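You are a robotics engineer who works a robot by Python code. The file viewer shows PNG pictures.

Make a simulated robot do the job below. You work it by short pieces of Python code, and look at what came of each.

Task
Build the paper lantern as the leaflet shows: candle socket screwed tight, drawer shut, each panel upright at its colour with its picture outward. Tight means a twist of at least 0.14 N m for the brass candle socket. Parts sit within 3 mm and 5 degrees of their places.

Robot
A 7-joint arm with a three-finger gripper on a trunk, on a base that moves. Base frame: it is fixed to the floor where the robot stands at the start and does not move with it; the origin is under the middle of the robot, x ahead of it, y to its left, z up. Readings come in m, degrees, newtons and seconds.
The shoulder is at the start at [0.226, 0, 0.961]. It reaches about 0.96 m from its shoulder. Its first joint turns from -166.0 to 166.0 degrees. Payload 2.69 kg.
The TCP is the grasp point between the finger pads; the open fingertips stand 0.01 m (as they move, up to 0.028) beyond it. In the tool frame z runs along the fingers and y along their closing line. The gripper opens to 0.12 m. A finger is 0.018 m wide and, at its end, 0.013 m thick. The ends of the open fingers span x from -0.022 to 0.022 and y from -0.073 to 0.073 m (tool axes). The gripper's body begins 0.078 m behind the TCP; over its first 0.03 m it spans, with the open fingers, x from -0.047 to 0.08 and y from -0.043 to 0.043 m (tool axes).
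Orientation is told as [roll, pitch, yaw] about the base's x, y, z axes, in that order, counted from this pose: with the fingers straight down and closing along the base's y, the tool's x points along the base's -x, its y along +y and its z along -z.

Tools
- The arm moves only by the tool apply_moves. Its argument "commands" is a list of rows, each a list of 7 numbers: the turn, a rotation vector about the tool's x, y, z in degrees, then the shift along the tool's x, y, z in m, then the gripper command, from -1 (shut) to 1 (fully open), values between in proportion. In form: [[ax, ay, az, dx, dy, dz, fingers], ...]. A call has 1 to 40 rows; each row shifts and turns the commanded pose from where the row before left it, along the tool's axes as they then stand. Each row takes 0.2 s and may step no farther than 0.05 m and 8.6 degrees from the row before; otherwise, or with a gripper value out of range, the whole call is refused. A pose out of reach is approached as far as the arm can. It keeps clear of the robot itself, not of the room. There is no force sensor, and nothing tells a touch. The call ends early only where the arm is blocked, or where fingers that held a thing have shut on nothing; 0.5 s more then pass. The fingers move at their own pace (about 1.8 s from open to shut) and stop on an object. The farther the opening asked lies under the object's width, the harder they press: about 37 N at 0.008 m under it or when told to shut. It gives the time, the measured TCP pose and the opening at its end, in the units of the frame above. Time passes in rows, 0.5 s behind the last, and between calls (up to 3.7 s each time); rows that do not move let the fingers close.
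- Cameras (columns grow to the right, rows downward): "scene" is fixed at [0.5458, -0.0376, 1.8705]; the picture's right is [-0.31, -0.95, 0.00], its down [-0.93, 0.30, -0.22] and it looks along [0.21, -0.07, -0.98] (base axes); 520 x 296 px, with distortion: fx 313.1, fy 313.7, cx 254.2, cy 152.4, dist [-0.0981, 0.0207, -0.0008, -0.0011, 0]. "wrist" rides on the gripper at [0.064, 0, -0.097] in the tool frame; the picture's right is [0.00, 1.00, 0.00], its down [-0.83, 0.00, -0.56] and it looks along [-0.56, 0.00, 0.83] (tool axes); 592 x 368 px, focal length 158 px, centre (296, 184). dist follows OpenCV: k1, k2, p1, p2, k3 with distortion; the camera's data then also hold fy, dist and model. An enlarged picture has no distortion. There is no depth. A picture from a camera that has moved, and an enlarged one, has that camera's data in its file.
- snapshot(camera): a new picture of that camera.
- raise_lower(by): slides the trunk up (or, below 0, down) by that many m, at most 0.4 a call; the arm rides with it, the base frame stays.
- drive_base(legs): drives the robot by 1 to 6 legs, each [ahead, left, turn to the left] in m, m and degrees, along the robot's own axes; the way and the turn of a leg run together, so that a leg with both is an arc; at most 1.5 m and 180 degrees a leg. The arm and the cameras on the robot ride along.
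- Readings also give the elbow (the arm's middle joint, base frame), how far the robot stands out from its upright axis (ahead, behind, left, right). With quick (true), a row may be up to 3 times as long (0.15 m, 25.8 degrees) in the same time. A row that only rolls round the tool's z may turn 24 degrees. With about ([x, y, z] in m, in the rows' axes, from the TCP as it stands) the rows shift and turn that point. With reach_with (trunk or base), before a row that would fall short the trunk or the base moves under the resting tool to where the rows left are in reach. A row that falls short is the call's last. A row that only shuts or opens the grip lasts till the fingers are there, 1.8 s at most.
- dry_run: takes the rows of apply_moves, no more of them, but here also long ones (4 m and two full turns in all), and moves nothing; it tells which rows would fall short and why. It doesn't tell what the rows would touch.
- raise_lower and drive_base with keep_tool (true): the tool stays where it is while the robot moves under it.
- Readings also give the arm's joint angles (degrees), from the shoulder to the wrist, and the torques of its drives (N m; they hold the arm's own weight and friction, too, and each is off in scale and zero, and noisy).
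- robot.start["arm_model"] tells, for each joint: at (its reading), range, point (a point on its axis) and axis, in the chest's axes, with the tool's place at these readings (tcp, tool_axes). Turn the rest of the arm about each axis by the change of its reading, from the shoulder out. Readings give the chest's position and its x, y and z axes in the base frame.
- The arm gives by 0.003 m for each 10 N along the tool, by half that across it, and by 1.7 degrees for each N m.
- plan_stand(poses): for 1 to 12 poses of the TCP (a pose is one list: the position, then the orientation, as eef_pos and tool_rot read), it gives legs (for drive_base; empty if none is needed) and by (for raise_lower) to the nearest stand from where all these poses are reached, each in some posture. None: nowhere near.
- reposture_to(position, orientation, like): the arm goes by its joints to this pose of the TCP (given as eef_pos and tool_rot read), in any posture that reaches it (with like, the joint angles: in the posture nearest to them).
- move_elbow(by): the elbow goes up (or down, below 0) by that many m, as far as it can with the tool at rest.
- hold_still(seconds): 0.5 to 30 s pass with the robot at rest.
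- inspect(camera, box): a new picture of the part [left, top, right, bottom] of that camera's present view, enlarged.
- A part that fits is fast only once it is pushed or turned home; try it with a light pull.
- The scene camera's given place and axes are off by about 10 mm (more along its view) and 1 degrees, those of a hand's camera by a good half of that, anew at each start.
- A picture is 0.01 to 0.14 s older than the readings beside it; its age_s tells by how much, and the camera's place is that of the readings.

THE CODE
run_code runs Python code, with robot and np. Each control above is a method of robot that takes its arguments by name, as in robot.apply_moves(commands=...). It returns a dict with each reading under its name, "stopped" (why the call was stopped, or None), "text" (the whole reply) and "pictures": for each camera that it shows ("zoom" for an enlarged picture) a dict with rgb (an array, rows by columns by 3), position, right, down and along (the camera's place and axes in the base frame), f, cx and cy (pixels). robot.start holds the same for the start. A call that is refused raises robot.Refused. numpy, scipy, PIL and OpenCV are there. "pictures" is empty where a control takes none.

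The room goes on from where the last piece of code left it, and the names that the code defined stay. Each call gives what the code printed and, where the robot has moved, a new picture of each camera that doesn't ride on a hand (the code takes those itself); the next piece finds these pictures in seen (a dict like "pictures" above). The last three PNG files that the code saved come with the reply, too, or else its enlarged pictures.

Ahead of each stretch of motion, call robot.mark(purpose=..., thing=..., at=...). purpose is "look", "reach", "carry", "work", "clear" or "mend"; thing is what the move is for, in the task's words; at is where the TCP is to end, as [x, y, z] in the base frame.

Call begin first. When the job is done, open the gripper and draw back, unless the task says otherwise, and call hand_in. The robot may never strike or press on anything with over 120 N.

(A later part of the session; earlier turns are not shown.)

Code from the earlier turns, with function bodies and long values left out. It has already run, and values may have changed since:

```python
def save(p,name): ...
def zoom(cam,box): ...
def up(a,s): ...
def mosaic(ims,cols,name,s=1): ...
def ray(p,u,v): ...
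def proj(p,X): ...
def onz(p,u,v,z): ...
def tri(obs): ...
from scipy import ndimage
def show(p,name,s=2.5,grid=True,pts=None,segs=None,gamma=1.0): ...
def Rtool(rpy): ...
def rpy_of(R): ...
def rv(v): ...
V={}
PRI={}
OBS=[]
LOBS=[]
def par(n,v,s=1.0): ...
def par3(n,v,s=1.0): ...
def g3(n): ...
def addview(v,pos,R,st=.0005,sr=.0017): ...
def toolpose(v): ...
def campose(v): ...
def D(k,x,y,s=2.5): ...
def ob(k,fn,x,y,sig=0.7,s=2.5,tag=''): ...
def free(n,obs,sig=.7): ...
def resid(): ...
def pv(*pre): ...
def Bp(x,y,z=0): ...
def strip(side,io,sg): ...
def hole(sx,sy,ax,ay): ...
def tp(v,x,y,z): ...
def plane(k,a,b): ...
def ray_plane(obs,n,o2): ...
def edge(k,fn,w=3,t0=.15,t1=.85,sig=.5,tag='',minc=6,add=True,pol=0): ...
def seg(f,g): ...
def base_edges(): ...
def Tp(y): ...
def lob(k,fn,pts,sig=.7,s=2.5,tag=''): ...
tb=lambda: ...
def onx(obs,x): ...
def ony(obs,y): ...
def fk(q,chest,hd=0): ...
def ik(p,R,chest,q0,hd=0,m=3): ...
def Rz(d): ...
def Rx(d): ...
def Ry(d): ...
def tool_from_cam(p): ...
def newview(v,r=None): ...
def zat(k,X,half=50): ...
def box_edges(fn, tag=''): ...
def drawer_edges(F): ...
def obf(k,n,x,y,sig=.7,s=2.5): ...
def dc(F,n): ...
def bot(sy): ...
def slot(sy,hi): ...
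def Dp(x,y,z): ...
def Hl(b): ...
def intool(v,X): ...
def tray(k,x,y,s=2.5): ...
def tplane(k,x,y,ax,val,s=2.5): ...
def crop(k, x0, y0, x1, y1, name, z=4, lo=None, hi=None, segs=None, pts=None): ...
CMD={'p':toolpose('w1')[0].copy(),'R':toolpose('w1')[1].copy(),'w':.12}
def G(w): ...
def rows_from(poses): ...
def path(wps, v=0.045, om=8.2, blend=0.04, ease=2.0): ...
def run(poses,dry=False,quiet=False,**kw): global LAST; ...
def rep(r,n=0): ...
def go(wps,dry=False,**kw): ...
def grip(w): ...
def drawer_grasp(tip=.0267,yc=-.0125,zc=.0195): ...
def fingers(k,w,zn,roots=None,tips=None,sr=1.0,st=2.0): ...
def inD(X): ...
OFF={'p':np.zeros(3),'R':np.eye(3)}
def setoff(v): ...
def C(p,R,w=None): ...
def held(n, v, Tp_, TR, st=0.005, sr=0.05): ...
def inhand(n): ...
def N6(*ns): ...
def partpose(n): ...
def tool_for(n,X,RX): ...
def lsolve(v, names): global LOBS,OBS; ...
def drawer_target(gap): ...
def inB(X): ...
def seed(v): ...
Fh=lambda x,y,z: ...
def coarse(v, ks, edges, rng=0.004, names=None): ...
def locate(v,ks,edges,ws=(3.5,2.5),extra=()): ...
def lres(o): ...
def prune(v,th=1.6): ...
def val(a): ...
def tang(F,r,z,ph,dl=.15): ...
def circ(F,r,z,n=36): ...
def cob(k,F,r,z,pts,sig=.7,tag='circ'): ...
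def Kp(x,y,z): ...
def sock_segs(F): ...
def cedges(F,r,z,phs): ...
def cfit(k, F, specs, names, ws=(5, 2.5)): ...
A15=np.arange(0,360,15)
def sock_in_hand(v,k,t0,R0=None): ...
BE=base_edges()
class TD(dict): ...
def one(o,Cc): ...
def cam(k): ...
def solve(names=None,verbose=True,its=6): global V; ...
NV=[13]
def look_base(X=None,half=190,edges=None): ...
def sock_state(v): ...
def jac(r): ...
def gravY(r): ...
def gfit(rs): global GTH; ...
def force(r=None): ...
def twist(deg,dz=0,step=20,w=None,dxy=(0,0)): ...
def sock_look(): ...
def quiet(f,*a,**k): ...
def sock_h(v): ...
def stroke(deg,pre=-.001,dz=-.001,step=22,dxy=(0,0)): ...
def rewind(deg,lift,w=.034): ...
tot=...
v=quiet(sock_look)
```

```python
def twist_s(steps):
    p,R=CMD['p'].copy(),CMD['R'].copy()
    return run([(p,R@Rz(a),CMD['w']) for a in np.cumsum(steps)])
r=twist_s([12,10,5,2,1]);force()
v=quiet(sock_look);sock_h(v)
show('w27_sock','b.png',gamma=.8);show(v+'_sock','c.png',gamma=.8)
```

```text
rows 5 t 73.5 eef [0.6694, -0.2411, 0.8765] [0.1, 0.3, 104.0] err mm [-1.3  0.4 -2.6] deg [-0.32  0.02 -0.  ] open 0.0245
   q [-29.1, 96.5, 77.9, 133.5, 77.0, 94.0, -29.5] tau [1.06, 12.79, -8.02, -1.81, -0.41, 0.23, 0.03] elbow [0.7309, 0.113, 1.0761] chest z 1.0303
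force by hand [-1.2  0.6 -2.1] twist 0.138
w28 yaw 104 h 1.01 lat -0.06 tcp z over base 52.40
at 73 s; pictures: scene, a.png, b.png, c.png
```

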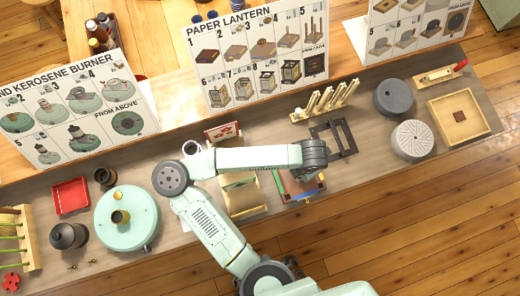

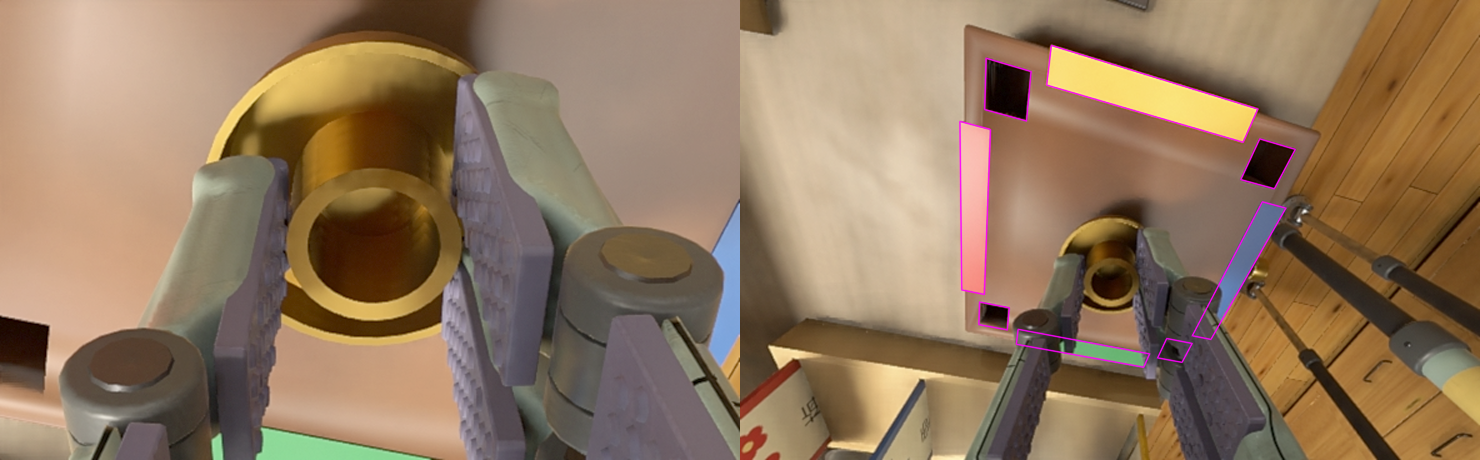

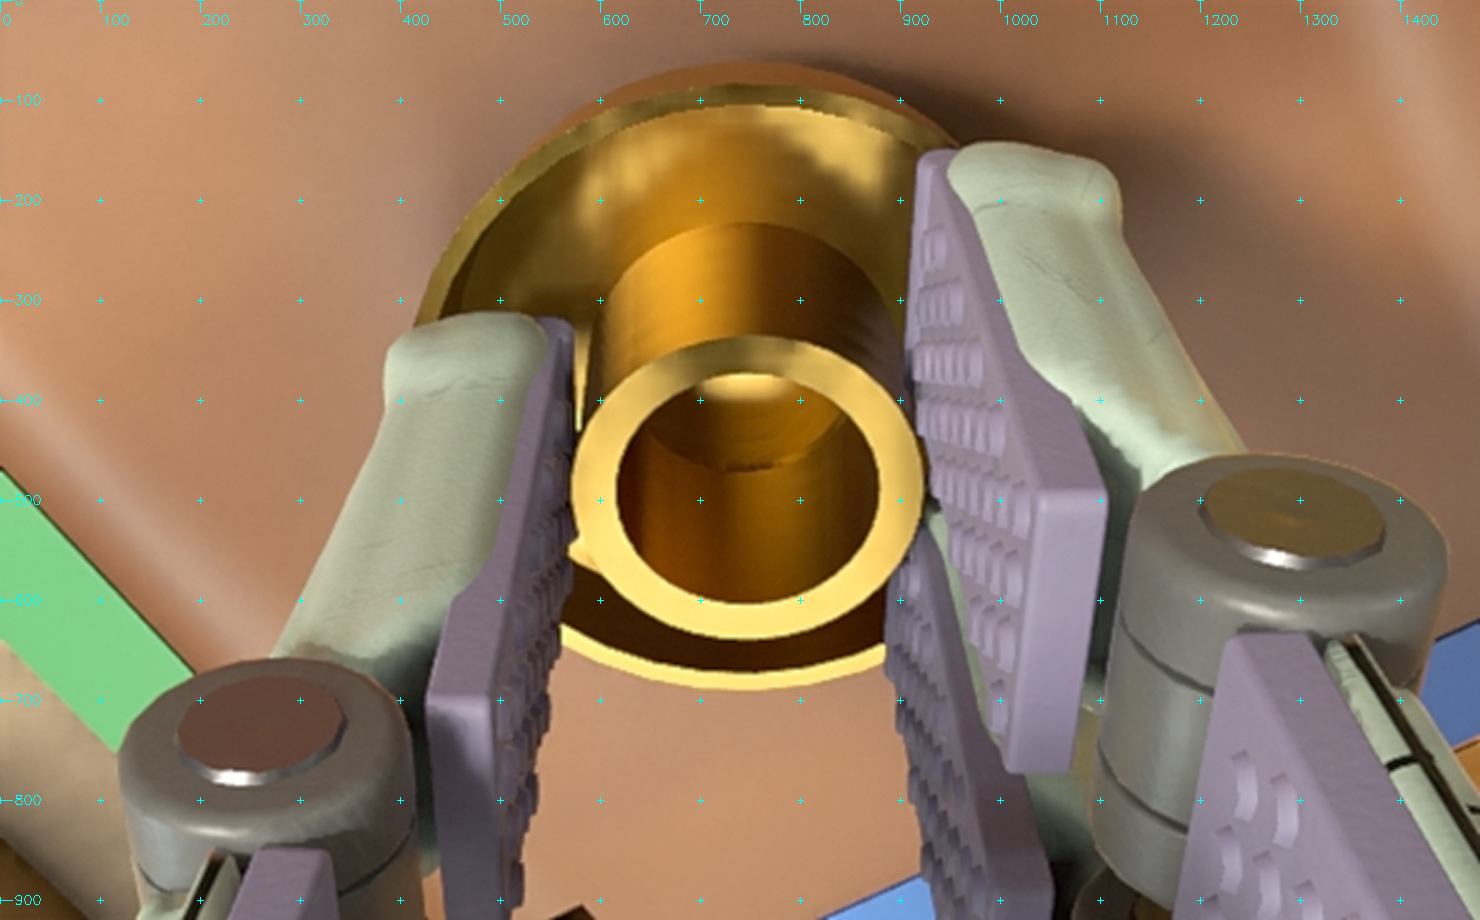

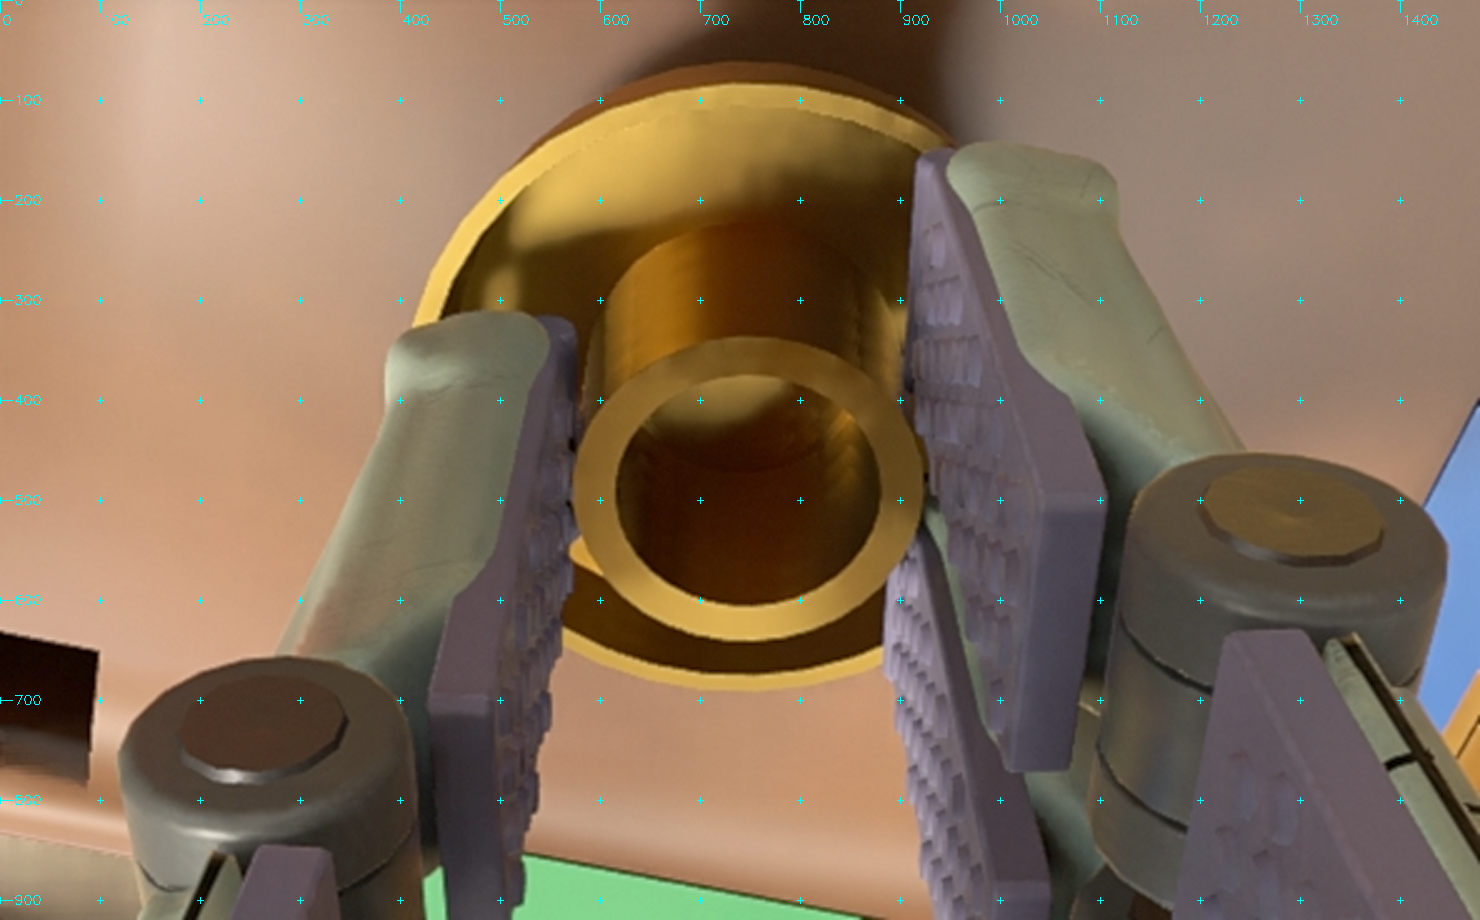

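```python
def rim_profile(v,phs,r='K_R',z='K_dz'):
    k=v+'_sock';p=cam(k);R=toolpose(v)[1];n='kh_'+v
    def F(x,y,z): return Bp(0,0,z+V[n])+R[:,0]*[1,1,0]*x+R[:,1]*[1,1,0]*(V['kl_'+v]-y)
    g=ndimage.gaussian_filter(p['rgb'].astype(float),(.8,.8,0));out=[];rr=np.arange(-.0006,.00061,.00003)
    for a in np.radians(phs):
        Q=proj(p,np.array([F((V[r]+d)*np.cos(a),(V[r]+d)*np.sin(a),V[z]) for d in rr]))-.5
        I=np.stack([ndimage.map_coordinates(g[...,c],[Q[:,1],Q[:,0]],order=1) for c in range(3)],-1);gg=np.linalg.norm(np.diff(I,axis=0),axis=1)**3
        out.append((gg*(rr[1:]+rr[:-1])/2).sum()/gg.sum())
    return np.array(out)
for v_ in ['w23','w24','w25','w26','w27','w28']:
    ph=[];pr=[]
    for seg_ in (np.arange(-38,39,.5),np.arange(148,212,.5)):
        o=rim_profile(v_,seg_);ph+=list(seg_);pr+=list(o-np.polyval(np.polyfit(seg_-seg_.mean(),o,3),seg_-seg_.mean()))
    ph=np.radians(ph);pr=np.array(pr);A={N:(pr*np.exp(1j*N*ph)).mean()*2e6 for N in(24,28,32,36,40,48,64)}
    N=max(A,key=lambda n:abs(A[n]));print(v_,'yaw %.1f'%rpy_of(toolpose(v_)[1])[2],{n:round(abs(a)) for n,a in A.items()},N,'phase deg',round(np.degrees(np.angle(A[N]))/N,2))
```

```text
w23 yaw -124.0 {24: 27, 28: 26, 32: 24, 36: 29, 40: 10, 48: 8, 64: 3} 36 phase deg 4.31
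w24 yaw -86.4 {24: 9, 28: 3, 32: 15, 36: 27, 40: 20, 48: 12, 64: 15} 36 phase deg -4.2
w25 yaw -124.0 {24: 21, 28: 31, 32: 22, 36: 31, 40: 11, 48: 7, 64: 1} 28 phase deg -3.54
w26 yaw -86.2 {24: 14, 28: 9, 32: 33, 36: 23, 40: 12, 48: 14, 64: 8} 32 phase deg 3.6
w27 yaw 148.2 {24: 43, 28: 44, 32: 25, 36: 75, 40: 25, 48: 31, 64: 22} 36 phase deg 2.45
w28 yaw 104.1 {24: 13, 28: 16, 32: 7, 36: 48, 40: 7, 48: 16, 64: 14} 36 phase deg 2.91
at 73 s; pictures: none, as the robot has not moved
```

```python
def phase(v_):
    ph=[];pr=[]
    for seg_ in (np.arange(-38,39,.5),np.arange(148,212,.5)):
        o=rim_profile(v_,seg_);ph+=list(seg_);pr+=list(o-np.polyval(np.polyfit(seg_-seg_.mean(),o,3),seg_-seg_.mean()))
    A=(np.array(pr)*np.exp(36j*np.radians(ph))).mean()*2e6;print(v_,'facet amp',round(abs(A)),'phase',round(np.degrees(np.angle(A))/36,2))
CMD['w']=.0165
r=twist_s([3,8,7,4,2,1]);force()
v=quiet(sock_look);sock_h(v);phase(v)
```

```text
rows 6 t 74.9 eef [0.6699, -0.242, 0.8763] [-0.2, 0.3, 78.8] err mm [-0.8 -0.5 -2.8] deg [-0.33 -0.14 -0.2 ] open 0.0245
   q [-28.3, 93.7, 76.8, 133.7, 78.5, 96.7, -5.2] tau [0.19, 13.74, -9.19, -0.64, -0.62, 0.65, 0.04] elbow [0.7365, 0.1099, 1.059] chest z 1.0311
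force by hand [-2.2  3.1  2.6] twist 0.148
w29 yaw 79 h 1.11 lat -0.03 tcp z over base 52.24
w29 facet amp 31 phase -3.29
at 75 s; pictures: scene, a.png
```

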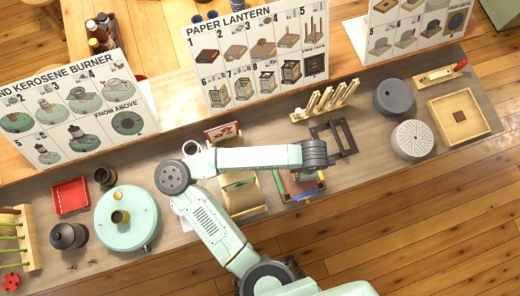

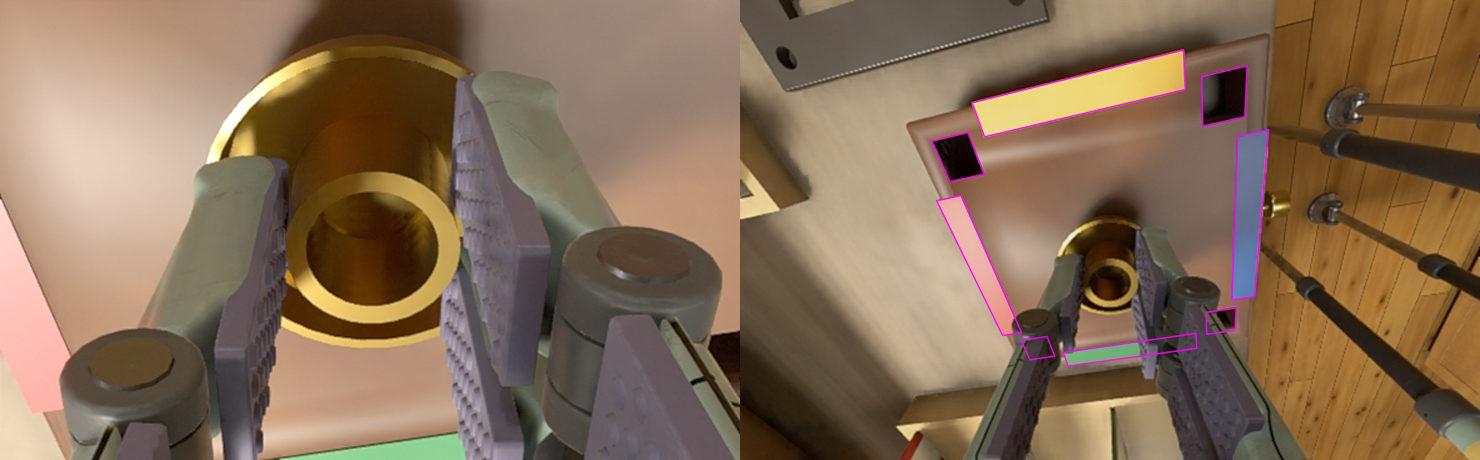

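```python
LAST=robot.hold_still(seconds=.5);rep(LAST);force()
r=twist_s([1.5]);force()
```

```text
rows 0 t 75.4 eef [0.6699, -0.242, 0.8763] [-0.2, 0.3, 78.8] err mm [-0.8 -0.5 -2.8] deg [-0.33 -0.14 -0.2 ] open 0.0245
   q [-28.3, 93.7, 76.8, 133.7, 78.5, 96.7, -5.1] tau [0.42, 13.92, -8.55, -1.31, -0.61, 0.58, 0.0] elbow [0.7365, 0.1099, 1.059] chest z 1.0311
force by hand [-1.6  2.6  1.1] twist 0.108
rows 1 t 75.8 eef [0.6701, -0.2418, 0.8764] [0.0, 0.3, 77.5] err mm [-0.6 -0.3 -2.7] deg [-0.29  0.06  0.  ] open 0.0243
   q [-28.3, 93.5, 76.8, 133.5, 78.3, 96.8, -3.8] tau [1.21, 13.06, -8.44, -0.75, -0.85, 0.18, 0.08] elbow [0.7346, 0.1101, 1.0594] chest z 1.0311
force by hand [-3.2  1.2 -0.2] twist 0.188
at 76 s; pictures: scene
```

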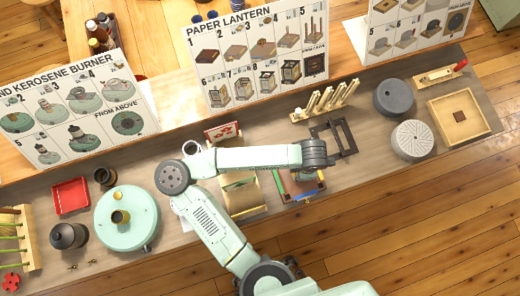

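```python
grip(.064)
go([(CMD['p']+[-.0005,0,-.0135],None,.064)],v=.008,ease=1)
grip(.045)
r=twist_s([2,2,1]);force()
```

```text
rows 1 t 76.7 eef [0.6696, -0.2416, 0.8763] [0.0, 0.2, 77.0] err mm [-1.1 -0.1 -2.8] deg [-0.2   0.04 -0.5 ] open 0.0634
   q [-28.3, 93.5, 76.8, 133.5, 78.3, 96.9, -3.3] tau [0.89, 13.5, -9.11, -2.27, -0.08, -0.01, -0.13] elbow [0.7346, 0.1101, 1.0594] chest z 1.0311
rows 3 t 77.6 eef [0.6684, -0.2405, 0.8634] [0.0, 0.2, 77.0] err mm [-1.8  1.  -2.2] deg [-0.2   0.04 -0.5 ] open 0.0634
   q [-28.5, 92.6, 78.8, 134.2, 80.3, 95.9, -3.5] tau [0.35, 13.6, -9.16, -1.46, -0.05, -0.09, -0.05] elbow [0.7365, 0.1105, 1.0562] chest z 1.0311
rows 1 t 78.7 eef [0.6698, -0.2427, 0.8637] [-0.1, 0.2, 77.1] err mm [-0.4 -1.2 -1.9] deg [-0.22 -0.05 -0.4 ] open 0.0509
   q [-28.5, 92.7, 78.8, 134.1, 80.4, 95.9, -3.5] tau [1.52, 13.46, -8.59, -0.82, -0.83, 0.08, -0.09] elbow [0.7365, 0.1105, 1.0562] chest z 1.031
rows 3 t 79.6 eef [0.6698, -0.2431, 0.8635] [0.0, 0.3, 73.0] err mm [-0.4 -1.6 -2.1] deg [-0.29  0.09  0.5 ] open 0.0509
   q [-28.4, 92.4, 78.7, 133.9, 80.4, 96.1, 0.9] tau [0.7, 13.75, -8.9, -1.79, -0.24, 0.38, 0.19] elbow [0.7365, 0.1088, 1.0528] chest z 1.031
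force by hand [-0.3  1.1  0.9] twist 0.298
at 80 s; pictures: scene
```

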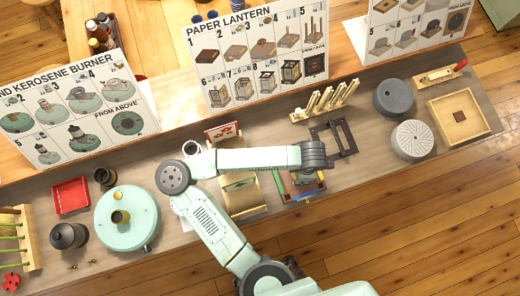

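```python
v=quiet(look_base)
for n in list(V):
    if n.startswith('kl_'): pass
LOBS[:]=[o for o in LOBS if o[4]!='cf']
solve();pv('wf','wmt','wmr','B','T')
par3('C',g3('cand'));par('C_rt',.011,.005);par('C_rb',.009,.005)
def Cp(x,y,z): return g3('C')+[x,y,z]
def sil(k,F,r0,z0,r1,z1,side):
    v=k.split('_')[0]
    def fn():
        o=campose(v)[0];out=[];ax=F(0,0,1)-F(0,0,0)
        for r,z in((val(r0),val(z0)),(val(r1),val(z1))):
            c=F(0,0,z);d=o-c;d=d-ax*(d@ax);L=np.linalg.norm(d);d=d/L;t=np.cross(ax,d);ca=r/L
            out.append(c+r*(d*ca+side*t*np.sqrt(1-ca*ca)))
        return tuple(out)
    return fn
def sob(k,F,r0,z0,r1,z1,pts,sig=.7):
    c=[sil(k,F,r0,z0,r1,z1,s) for s in(-1,1)];e=[np.abs(lres((k,f,[(x/2.5,y/2.5) for x,y in pts],1,''))).sum() for f in c];lob(k,c[int(np.argmin(e))],pts,sig,tag='cand')
for it in range(2):
    LOBS[:]=[o for o in LOBS if o[4]!='cand']
    cob('w2_rk',Cp,'C_rt',0,[(100,592),(165,565),(400,636),(611,805),(550,845),(200,708),(400,812)],1.5,'cand')
    cob('w1_dr',Cp,'C_rt',0,[(4,527),(136,535),(65,487),(80,576)],1,'cand')
    cob('s0_posts',Cp,'C_rt',0,[(172,530),(265,528),(218,485),(218,573)],1,'cand')
    sob('w2_rk',Cp,'C_rb',-.06,'C_rb',-.04,[(850,220),(680,315)]);sob('w2_rk',Cp,'C_rb',-.06,'C_rb',-.04,[(1070,406),(930,520)])
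    lsolve(['w0','w1','w2','s0'],['C.x','C.y','C.z','C_rt','C_rb'])
pv('C','rk1','rk2','rk3')
show('w2_rk','a.png',segs=circ(Cp,'C_rt',0)+circ(Cp,'C_rb',-.06)+circ(Cp,'C_rb',-.035))
```

```text
rms 0.65 n 1632
  bad w1_base ho-1-1(1, -1)(-1, -1) [-2.6 -3.7]
wf=-0.0022(1.1)
wmt.x=0.0709(0.2)  wmt.y=-0.0027(0.1)  wmt.z=-0.1021(0.5)
wmr.x=0.0047(0.5)  wmr.y=0.0027(0.6)  wmr.z=-0.0020(0.9)
B.x=0.6691(0.1)  B.y=-0.2421(0.1)  B.z=0.8248(0.5)  B_th=0.0086(0.9)  B_hp=0.0600(0.1)  B_hs=0.0089(0.0)  B_sl=0.0442(0.1)  B_si=0.0659(0.1)  B_so=0.0790(0.1)  B_sz=0.0010(0.0)  B_half=0.0779(0.1)  B_H=0.0440(20.0)
T_z=0.7799(0.5)  T_x=0.5560(4.7)  T_th=0.0096(8.0)
rms 0.66 n 477
  bad w1_base ho-1-1(1, -1)(-1, -1) [-2.6 -3.7]
rms 0.66 n 477
  bad w1_base ho-1-1(1, -1)(-1, -1) [-2.6 -3.7]
C.x=0.8750(0.3)  C.y=-0.3133(0.3)  C.z=0.8613(0.2)  C_rt=0.0111(0.1)  C_rb=0.0090(0.1)
rk1.x=0.8567(0.5)  rk1.y=-0.2935(0.3)  rk1.z=0.8009(0.7)
rk2.x=0.8924(0.6)  rk2.y=-0.2929(0.4)  rk2.z=0.8017(0.7)
rk3.x=0.8565(0.5)  rk3.y=-0.2936(0.4)  rk3.z=0.7793(0.7)
at 80 s; pictures: a.png
```

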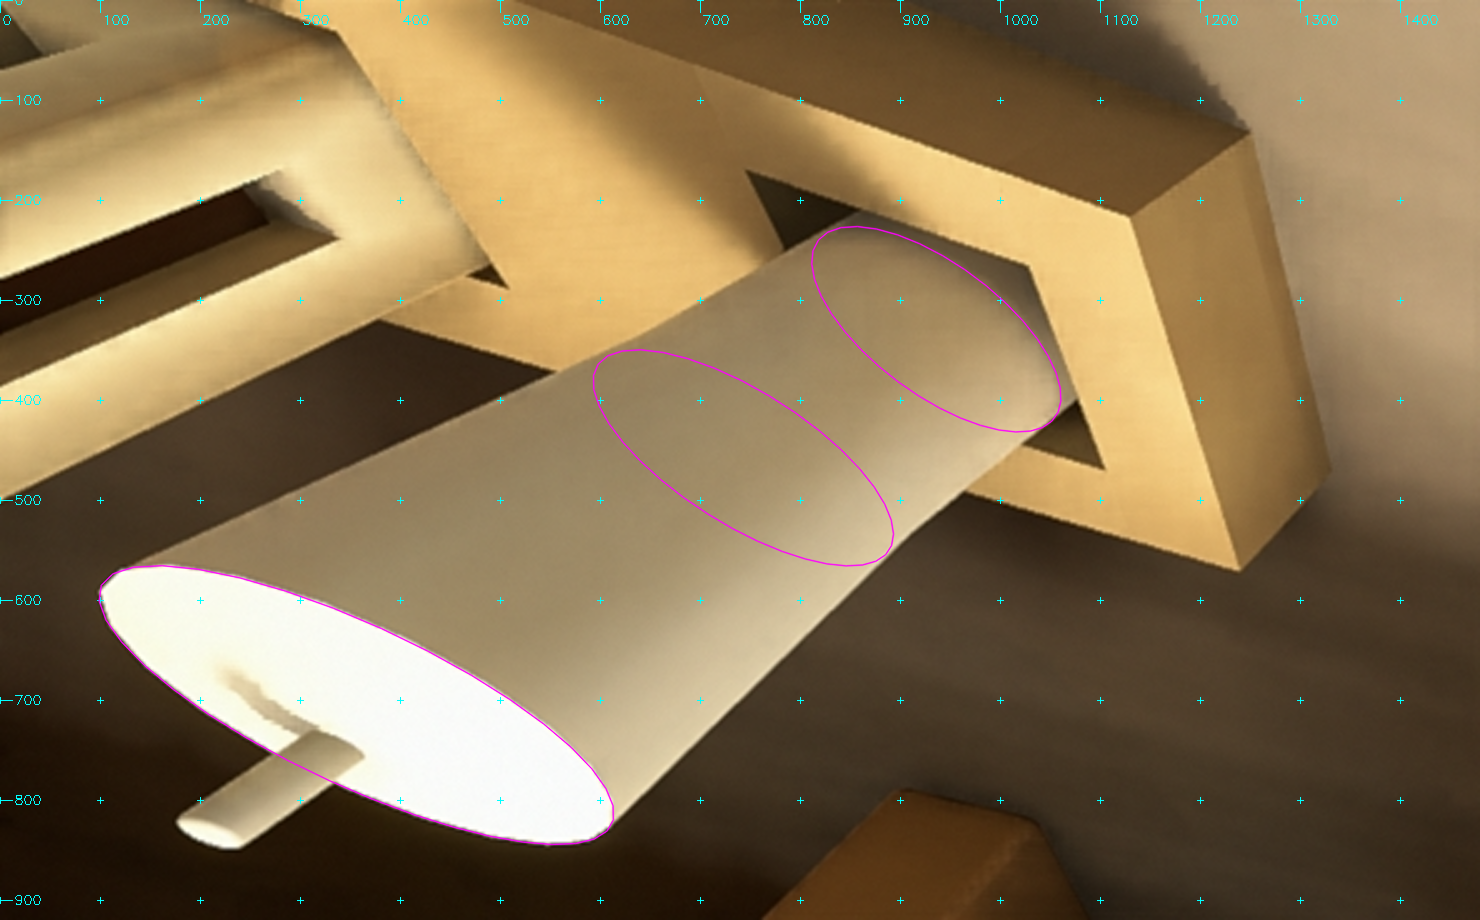

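```python
Rc_=Rtool([0,-25,-55]);pc=Cp(0,0,0)-Rc_@[-.0065,0,.002];print(pc)
robot.mark(purpose='clear',thing='brass candle socket',at=(CMD['p']+[0,0,.05]).tolist())
grip(.064)
robot.mark(purpose='reach',thing='candle',at=pc.tolist())
p0=CMD['p'].copy()
go([(p0+[0,0,.05],None,.064),(pc-Rc_[:,2]*.095,Rc_,.036),(pc-Rc_[:,2]*.035,Rc_,.036)],blend=.03)
OFF['p']=np.zeros(3);OFF['R']=np.eye(3)
NV[0]+=1;v='w%d'%NV[0];newview(v);zat(v+'_c',Cp(0,0,-.03),100)
show(v+'_full','a.png');show(v+'_c','b.png',segs=circ(Cp,'C_rt',0)+circ(Cp,'C_rb',-.06),pts=[g3('rk1'),g3('rk2'),g3('rk3')])
```

```text
[ 0.8711 -0.3078  0.8604]
rows 1 t 80.1 eef [0.6695, -0.2427, 0.8634] [-0.1, 0.0, 72.4] err mm [-0.7 -1.2 -2.2] deg [-0.03 -0.1  -0.1 ] open 0.0636
   q [-28.2, 92.5, 78.8, 134.0, 80.4, 96.3, 1.2] tau [0.32, 13.47, -9.14, -1.95, -0.06, 0.04, -0.14] elbow [0.7382, 0.1107, 1.0531] chest z 1.0311
rows 21 t 84.8 eef [0.8597, -0.2981, 0.8899] [-0.1, -25.2, -55.2] err mm [-2.9 -2.4 -2.2] deg [-0.22 -0.04 -0.24] open 0.036
   q [-31.5, 87.5, 76.7, 115.1, 98.4, 80.8, 152.0] tau [0.39, 17.31, -11.11, -0.14, 0.27, -0.63, -0.13] elbow [0.7295, 0.1312, 1.0199] chest z 1.0279
w31 cam-eef (tool mm) [ 0.4 -1.  -1.2] deg [ 0.02 -0.02 -0.23]
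at 85 s; pictures: scene, a.png, b.png
```

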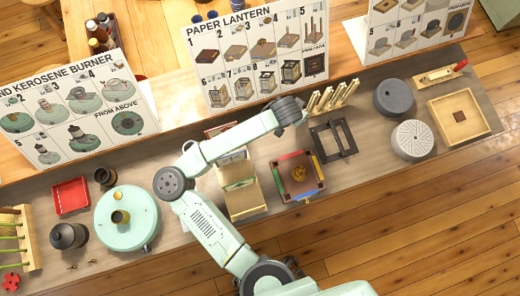

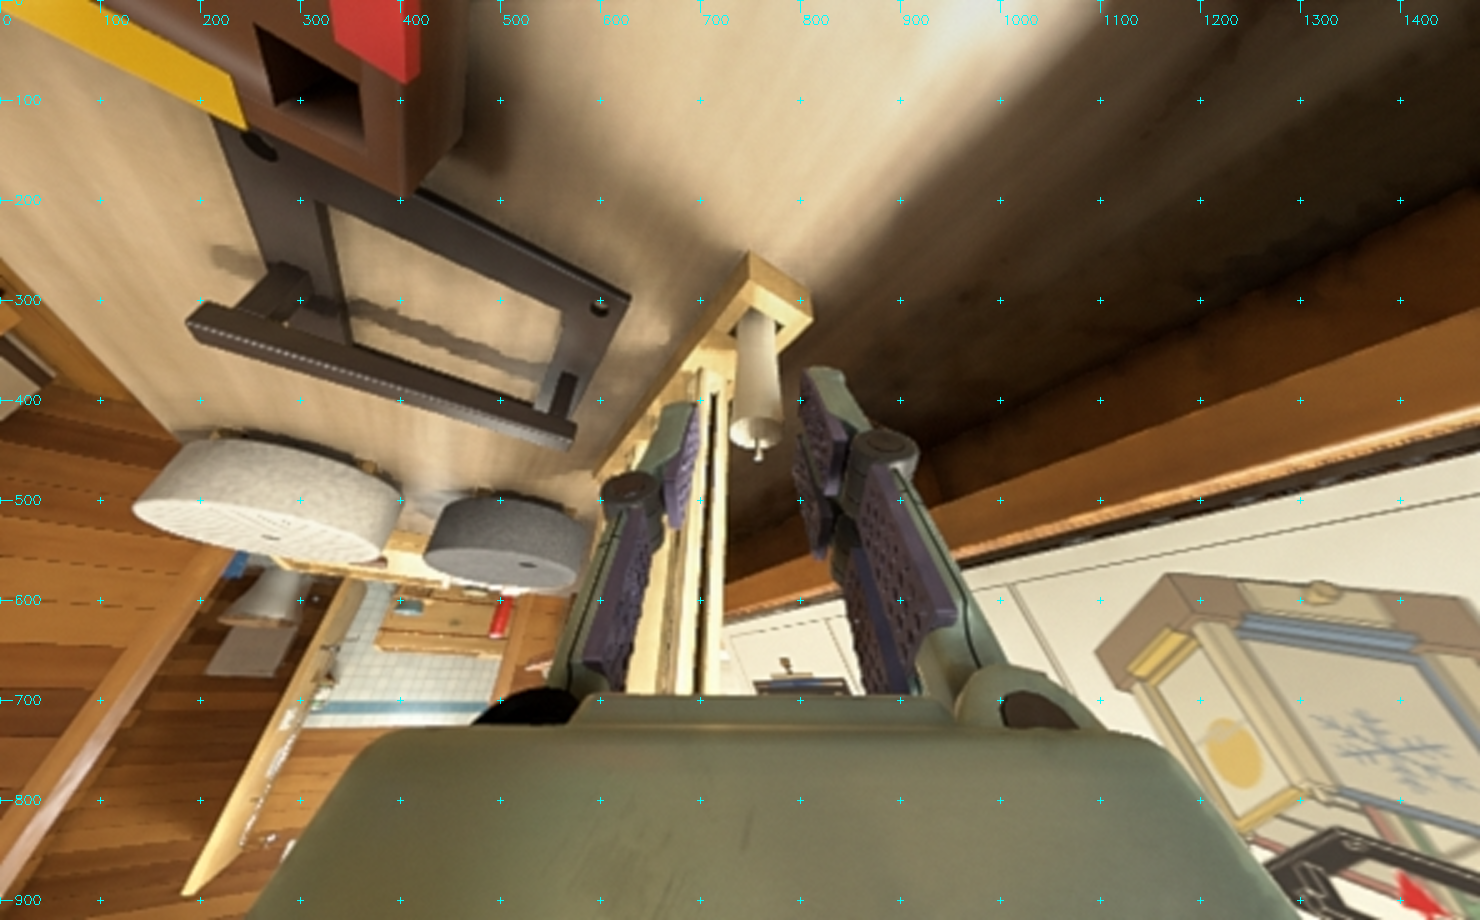

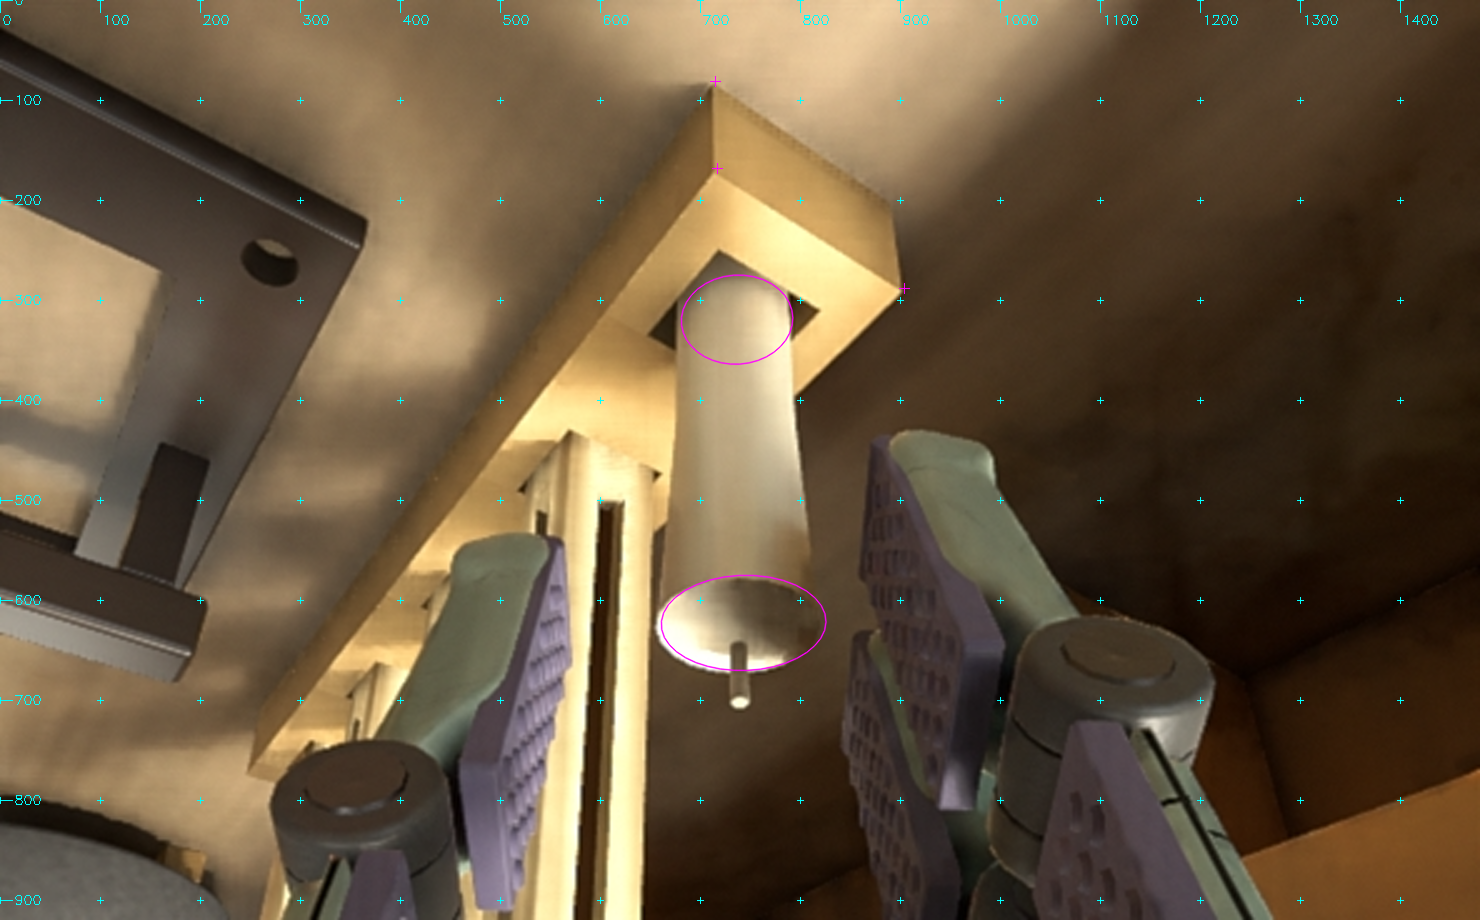

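```python
force()
k=v+'_c';obf(k,'rk1',714,172);obf(k,'rk2',902,291);obf(k,'rk3',712,85);obf(k,'fh2',270,262)
cob(k,Cp,'C_rt',0,[(656,628),(821,622),(740,577),(738,673)],1,'cand')
lsolve(v,N6(v));setoff(v)
r=robot.move_elbow(by=.06);rep(r)
go([C(pc,Rc_,.034)],v=.015,ease=1.5)
NV[0]+=1;v='w%d'%NV[0];newview(v);k=v+'_c';zat(k,Cp(0,0,-.025),110)
cfit(k,Cp,[('C_rt',0,A15)],N6(v),ws=(6,2.5));print(intool(v,Cp(0,0,0))*1000)
show(k,'b.png',segs=circ(Cp,'C_rt',0)+circ(Cp,'C_rb',-.06),pts=[g3('rk1'),g3('rk2'),g3('rk3')])
```

```text
force by hand [-0.6  0.5  1.7] twist -0.021
rms 2.07 n 12
  bad w31_c fh2 [6.8 1.5]
true-cmd [-3.11 -2.02 -2.21] [-0.25 -0.01 -0.05]
rows 0 t 85.7 eef [0.8593, -0.2985, 0.8904] [0.0, -25.2, -55.2] err mm [-3.3 -2.8 -1.7] deg [-0.16 -0.11 -0.2 ] open 0.036
   q [-33.1, 96.5, 82.8, 115.3, 93.0, 71.4, 150.8] tau [0.02, 16.04, -10.97, -1.91, 0.18, -0.6, -0.04] elbow [0.7209, 0.1368, 1.0754] chest z 1.0307
rows 4 t 87.0 eef [0.871, -0.3062, 0.8606] [0.1, -24.9, -55.2] err mm [-3.2 -0.4 -2. ] deg [-0.12 -0.03 -0.21] open 0.0327
   q [-31.0, 94.6, 86.3, 112.9, 96.0, 69.5, 151.4] tau [0.33, 17.04, -11.11, -0.93, 0.2, -0.65, -0.07] elbow [0.7275, 0.1254, 1.0613] chest z 1.0307
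w32 cam-eef (tool mm) [-1.7 -0.3  0.8] deg [-0.06  0.07 -0.1 ]
rms 0.6 n 23
circle pts 23
[-6.8955 -0.577   3.0873]
at 87 s; pictures: scene, b.png
```

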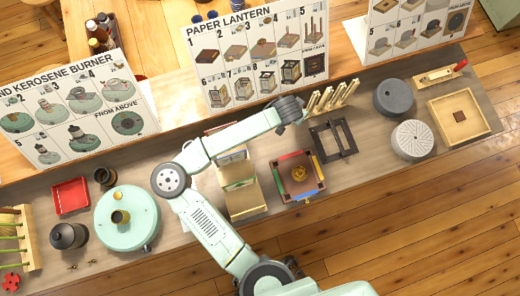

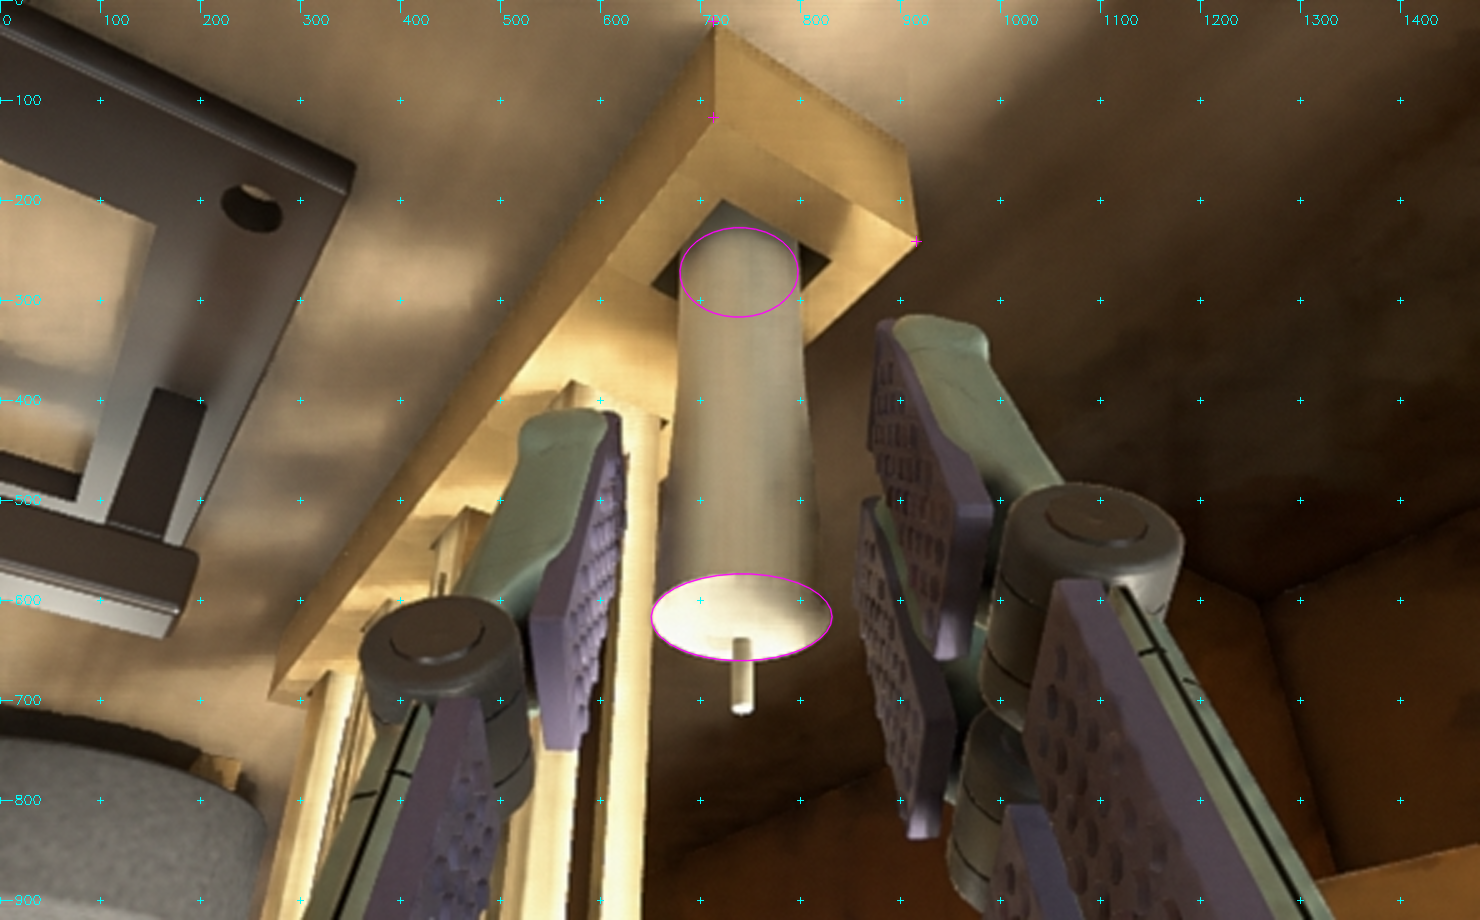

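```python
OBS[:]=[o for o in OBS if not(o[0]=='w31_c' and o[5]=='fh2')]
setoff(v);vg=v
grip(.0155)
p,R=toolpose(vg);tC=intool(vg,Cp(0,0,0));tC[1]=0;RC=R.T@Rz(-55)
par('C_L',.080,.005)
Rp=Rtool([0,-25,10]);pp=Bp(0,0,.034+.081+.010)-Rp@tC
robot.mark(purpose='carry',thing='candle',at=(pp-[0,0,.031]).tolist())
p0=CMD['p'].copy()
run(path([(p0+[0,0,.04],None,None),(p0+[-.02,.02,.10],None,None),C(pp+[0,0,.035],Rp),C(pp,Rp)],blend=.015,v=.035,ease=3))
v=look_base(Bp(-.02,0,0),200)
Fc=held('c'+v,v,tC,RC,.002,[.04,.04,.04]);k=v+'_c';zat(k,Fc(0,0,-.04),90)
def Kb(x,y,z): return Bp(x,y,z+.001)
show(v+'_base','a.png',segs=[e() for e,t in BE]);show(k,'b.png',segs=circ(Fc,'C_rt',0)+circ(Fc,'C_rb',-.08)+circ(Kb,'K_ri','K_z'))
```

```text
true-cmd [-3.1  -1.01 -1.37] [-0.11 -0.02 -0.15]
rows 1 t 88.1 eef [0.871, -0.3062, 0.8605] [0.1, -24.9, -55.2] err mm [-3.2 -0.4 -2.1] deg [-0.12 -0.03 -0.21] open 0.021
   q [-31.0, 94.6, 86.3, 112.9, 96.0, 69.5, 151.4] tau [0.71, 16.91, -11.56, -1.28, 0.21, -0.58, -0.08] elbow [0.7294, 0.1254, 1.0622] chest z 1.0307
rows 15 t 91.6 eef [0.6642, -0.2435, 0.9485] [-0.2, -24.9, 9.7] err mm [-0.6 -1.1 -2.5] deg [-0.3   0.05 -0.54] open 0.021
   q [-23.0, 112.8, 70.3, 140.5, 80.1, 100.0, 51.2] tau [0.37, 11.75, -7.93, -4.9, 0.39, 0.41, -0.09] elbow [0.7191, 0.0679, 1.183] chest z 1.0317
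rms 0.72 n 60
edges 31 kept 30
true-cmd [-1.51 -1.25 -2.09] [-0.29  0.06 -0.46]
at 92 s; pictures: scene, a.png, b.png
```

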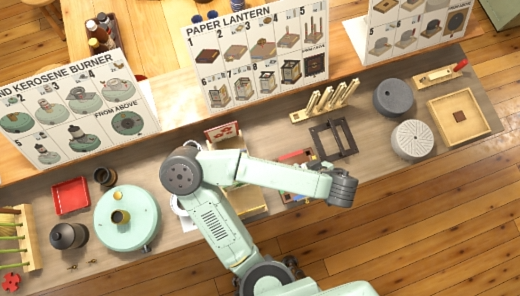

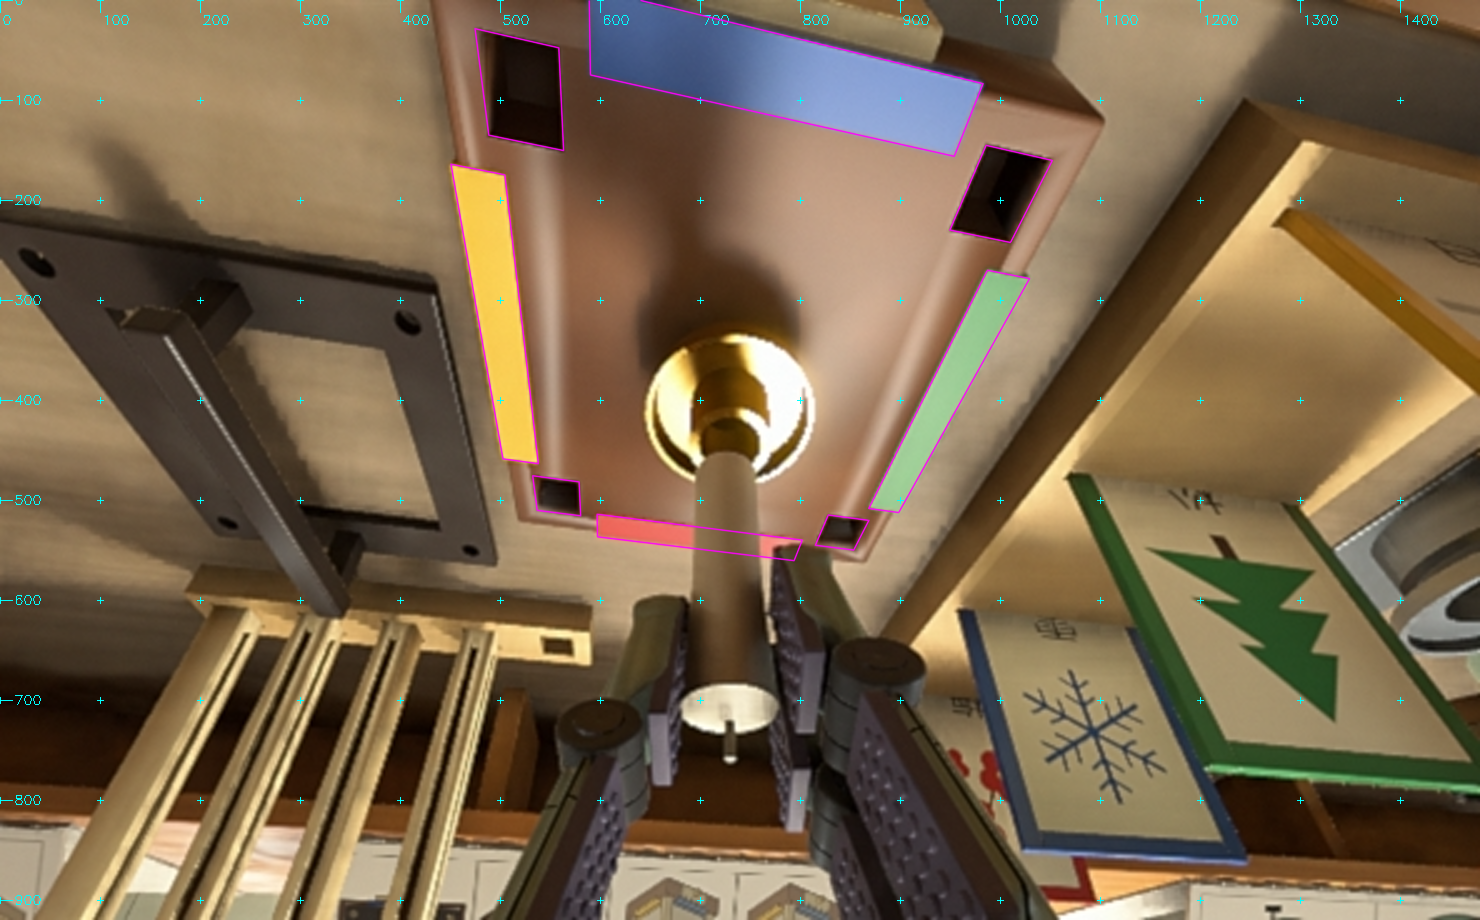

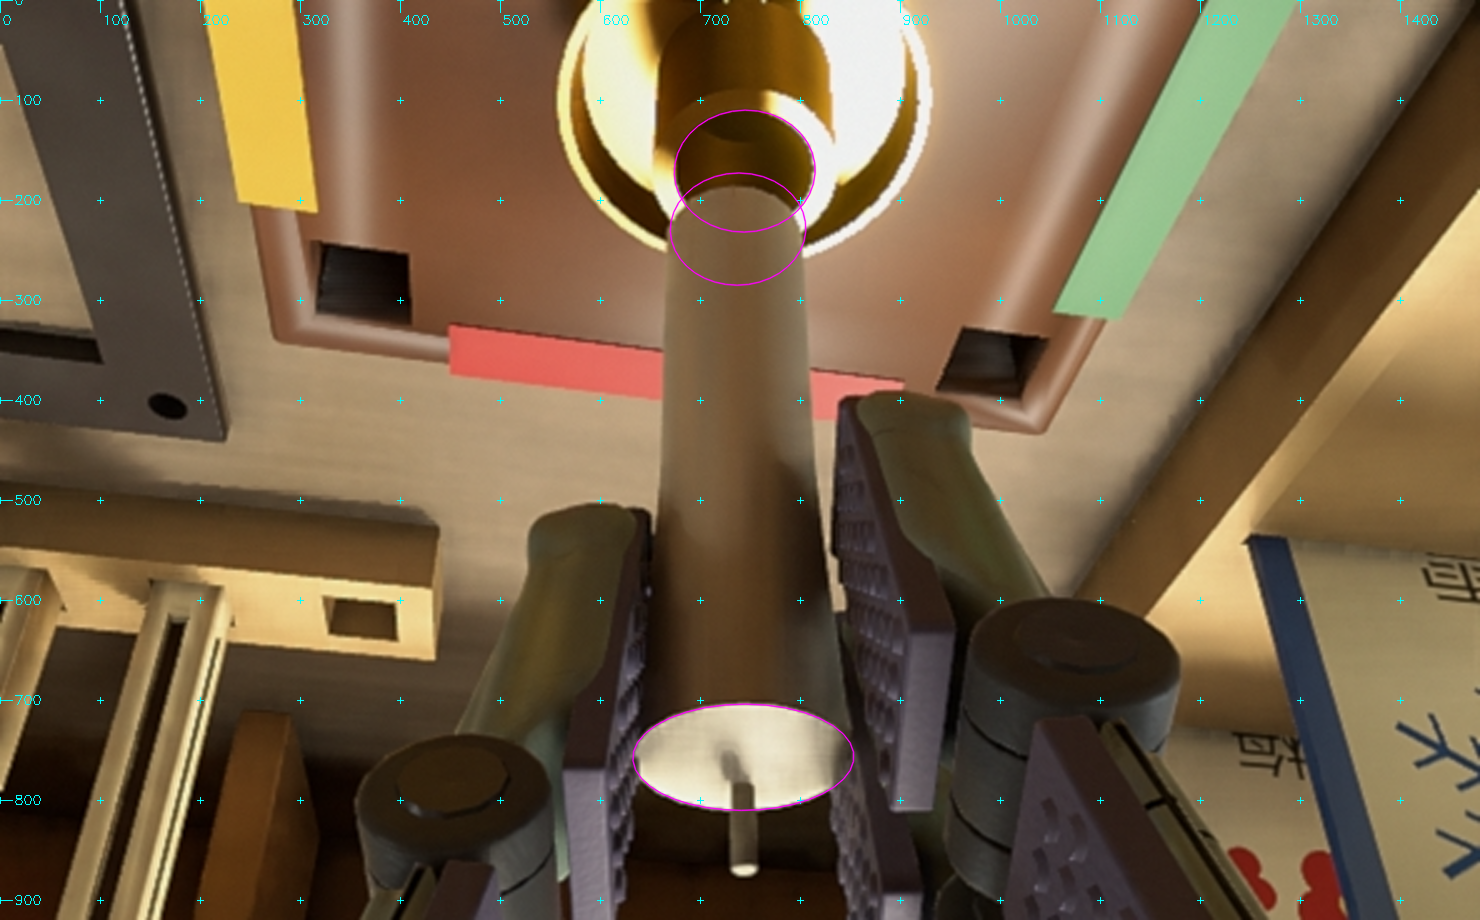

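```python
zat('s33_rk',[.875,-.325,.80],30);show('s33_rk','a.png',gamma=.7)
k2=v+'_foot';zat(k2,Fc(0,0,-.075),49);k3=v+'_top';zat(k3,Fc(0,0,0),49)
n='c'+v
for c in 'xyz': PRI[n+'t.'+c]=(PRI[n+'t.'+c][0],.0005)
PRI[n+'r.y']=(0,.006)
V['C_L']=.0775;par('C_nL',-.0775,.003)
cfit(k3,Fc,[('C_rt',0,np.arange(0,360,8))],N6(n))
for s in(-1,1): print(edge(k2,sil(k2,Fc,'C_rb',-.075,'C_rb',-.04,s),5,tag='sil') is not None)
ph0=180
cfit(k2,Fc,[('C_rb','C_nL',np.arange(120,241,8))],N6(n)+['C_nL'],ws=(6,3))
pv(n+'t',n+'r','C_nL');print('foot',inB(Fc(0,0,V['C_nL']))*1000,'top',inB(Fc(0,0,0))*1000)
show(k2,'b.png',segs=circ(Fc,'C_rb','C_nL')+circ(Kb,'K_ri','K_z'))
```

```text
rms 0.63 n 98
circle pts 38
True
True
rms 0.61 n 118
circle pts 16
cw33t.x=-0.0074(0.1)  cw33t.y=-0.0001(0.0)  cw33t.z=0.0039(0.2)
cw33r.x=0.0049(16.7)  cw33r.y=0.0008(2.1)  cw33r.z=-0.0026(36.0)
C_nL=-0.0779(0.3)
foot [ 2.4405 -1.0076 45.891 ] top [  2.3585  -0.2355 123.785 ]
at 92 s; pictures: a.png, b.png
```

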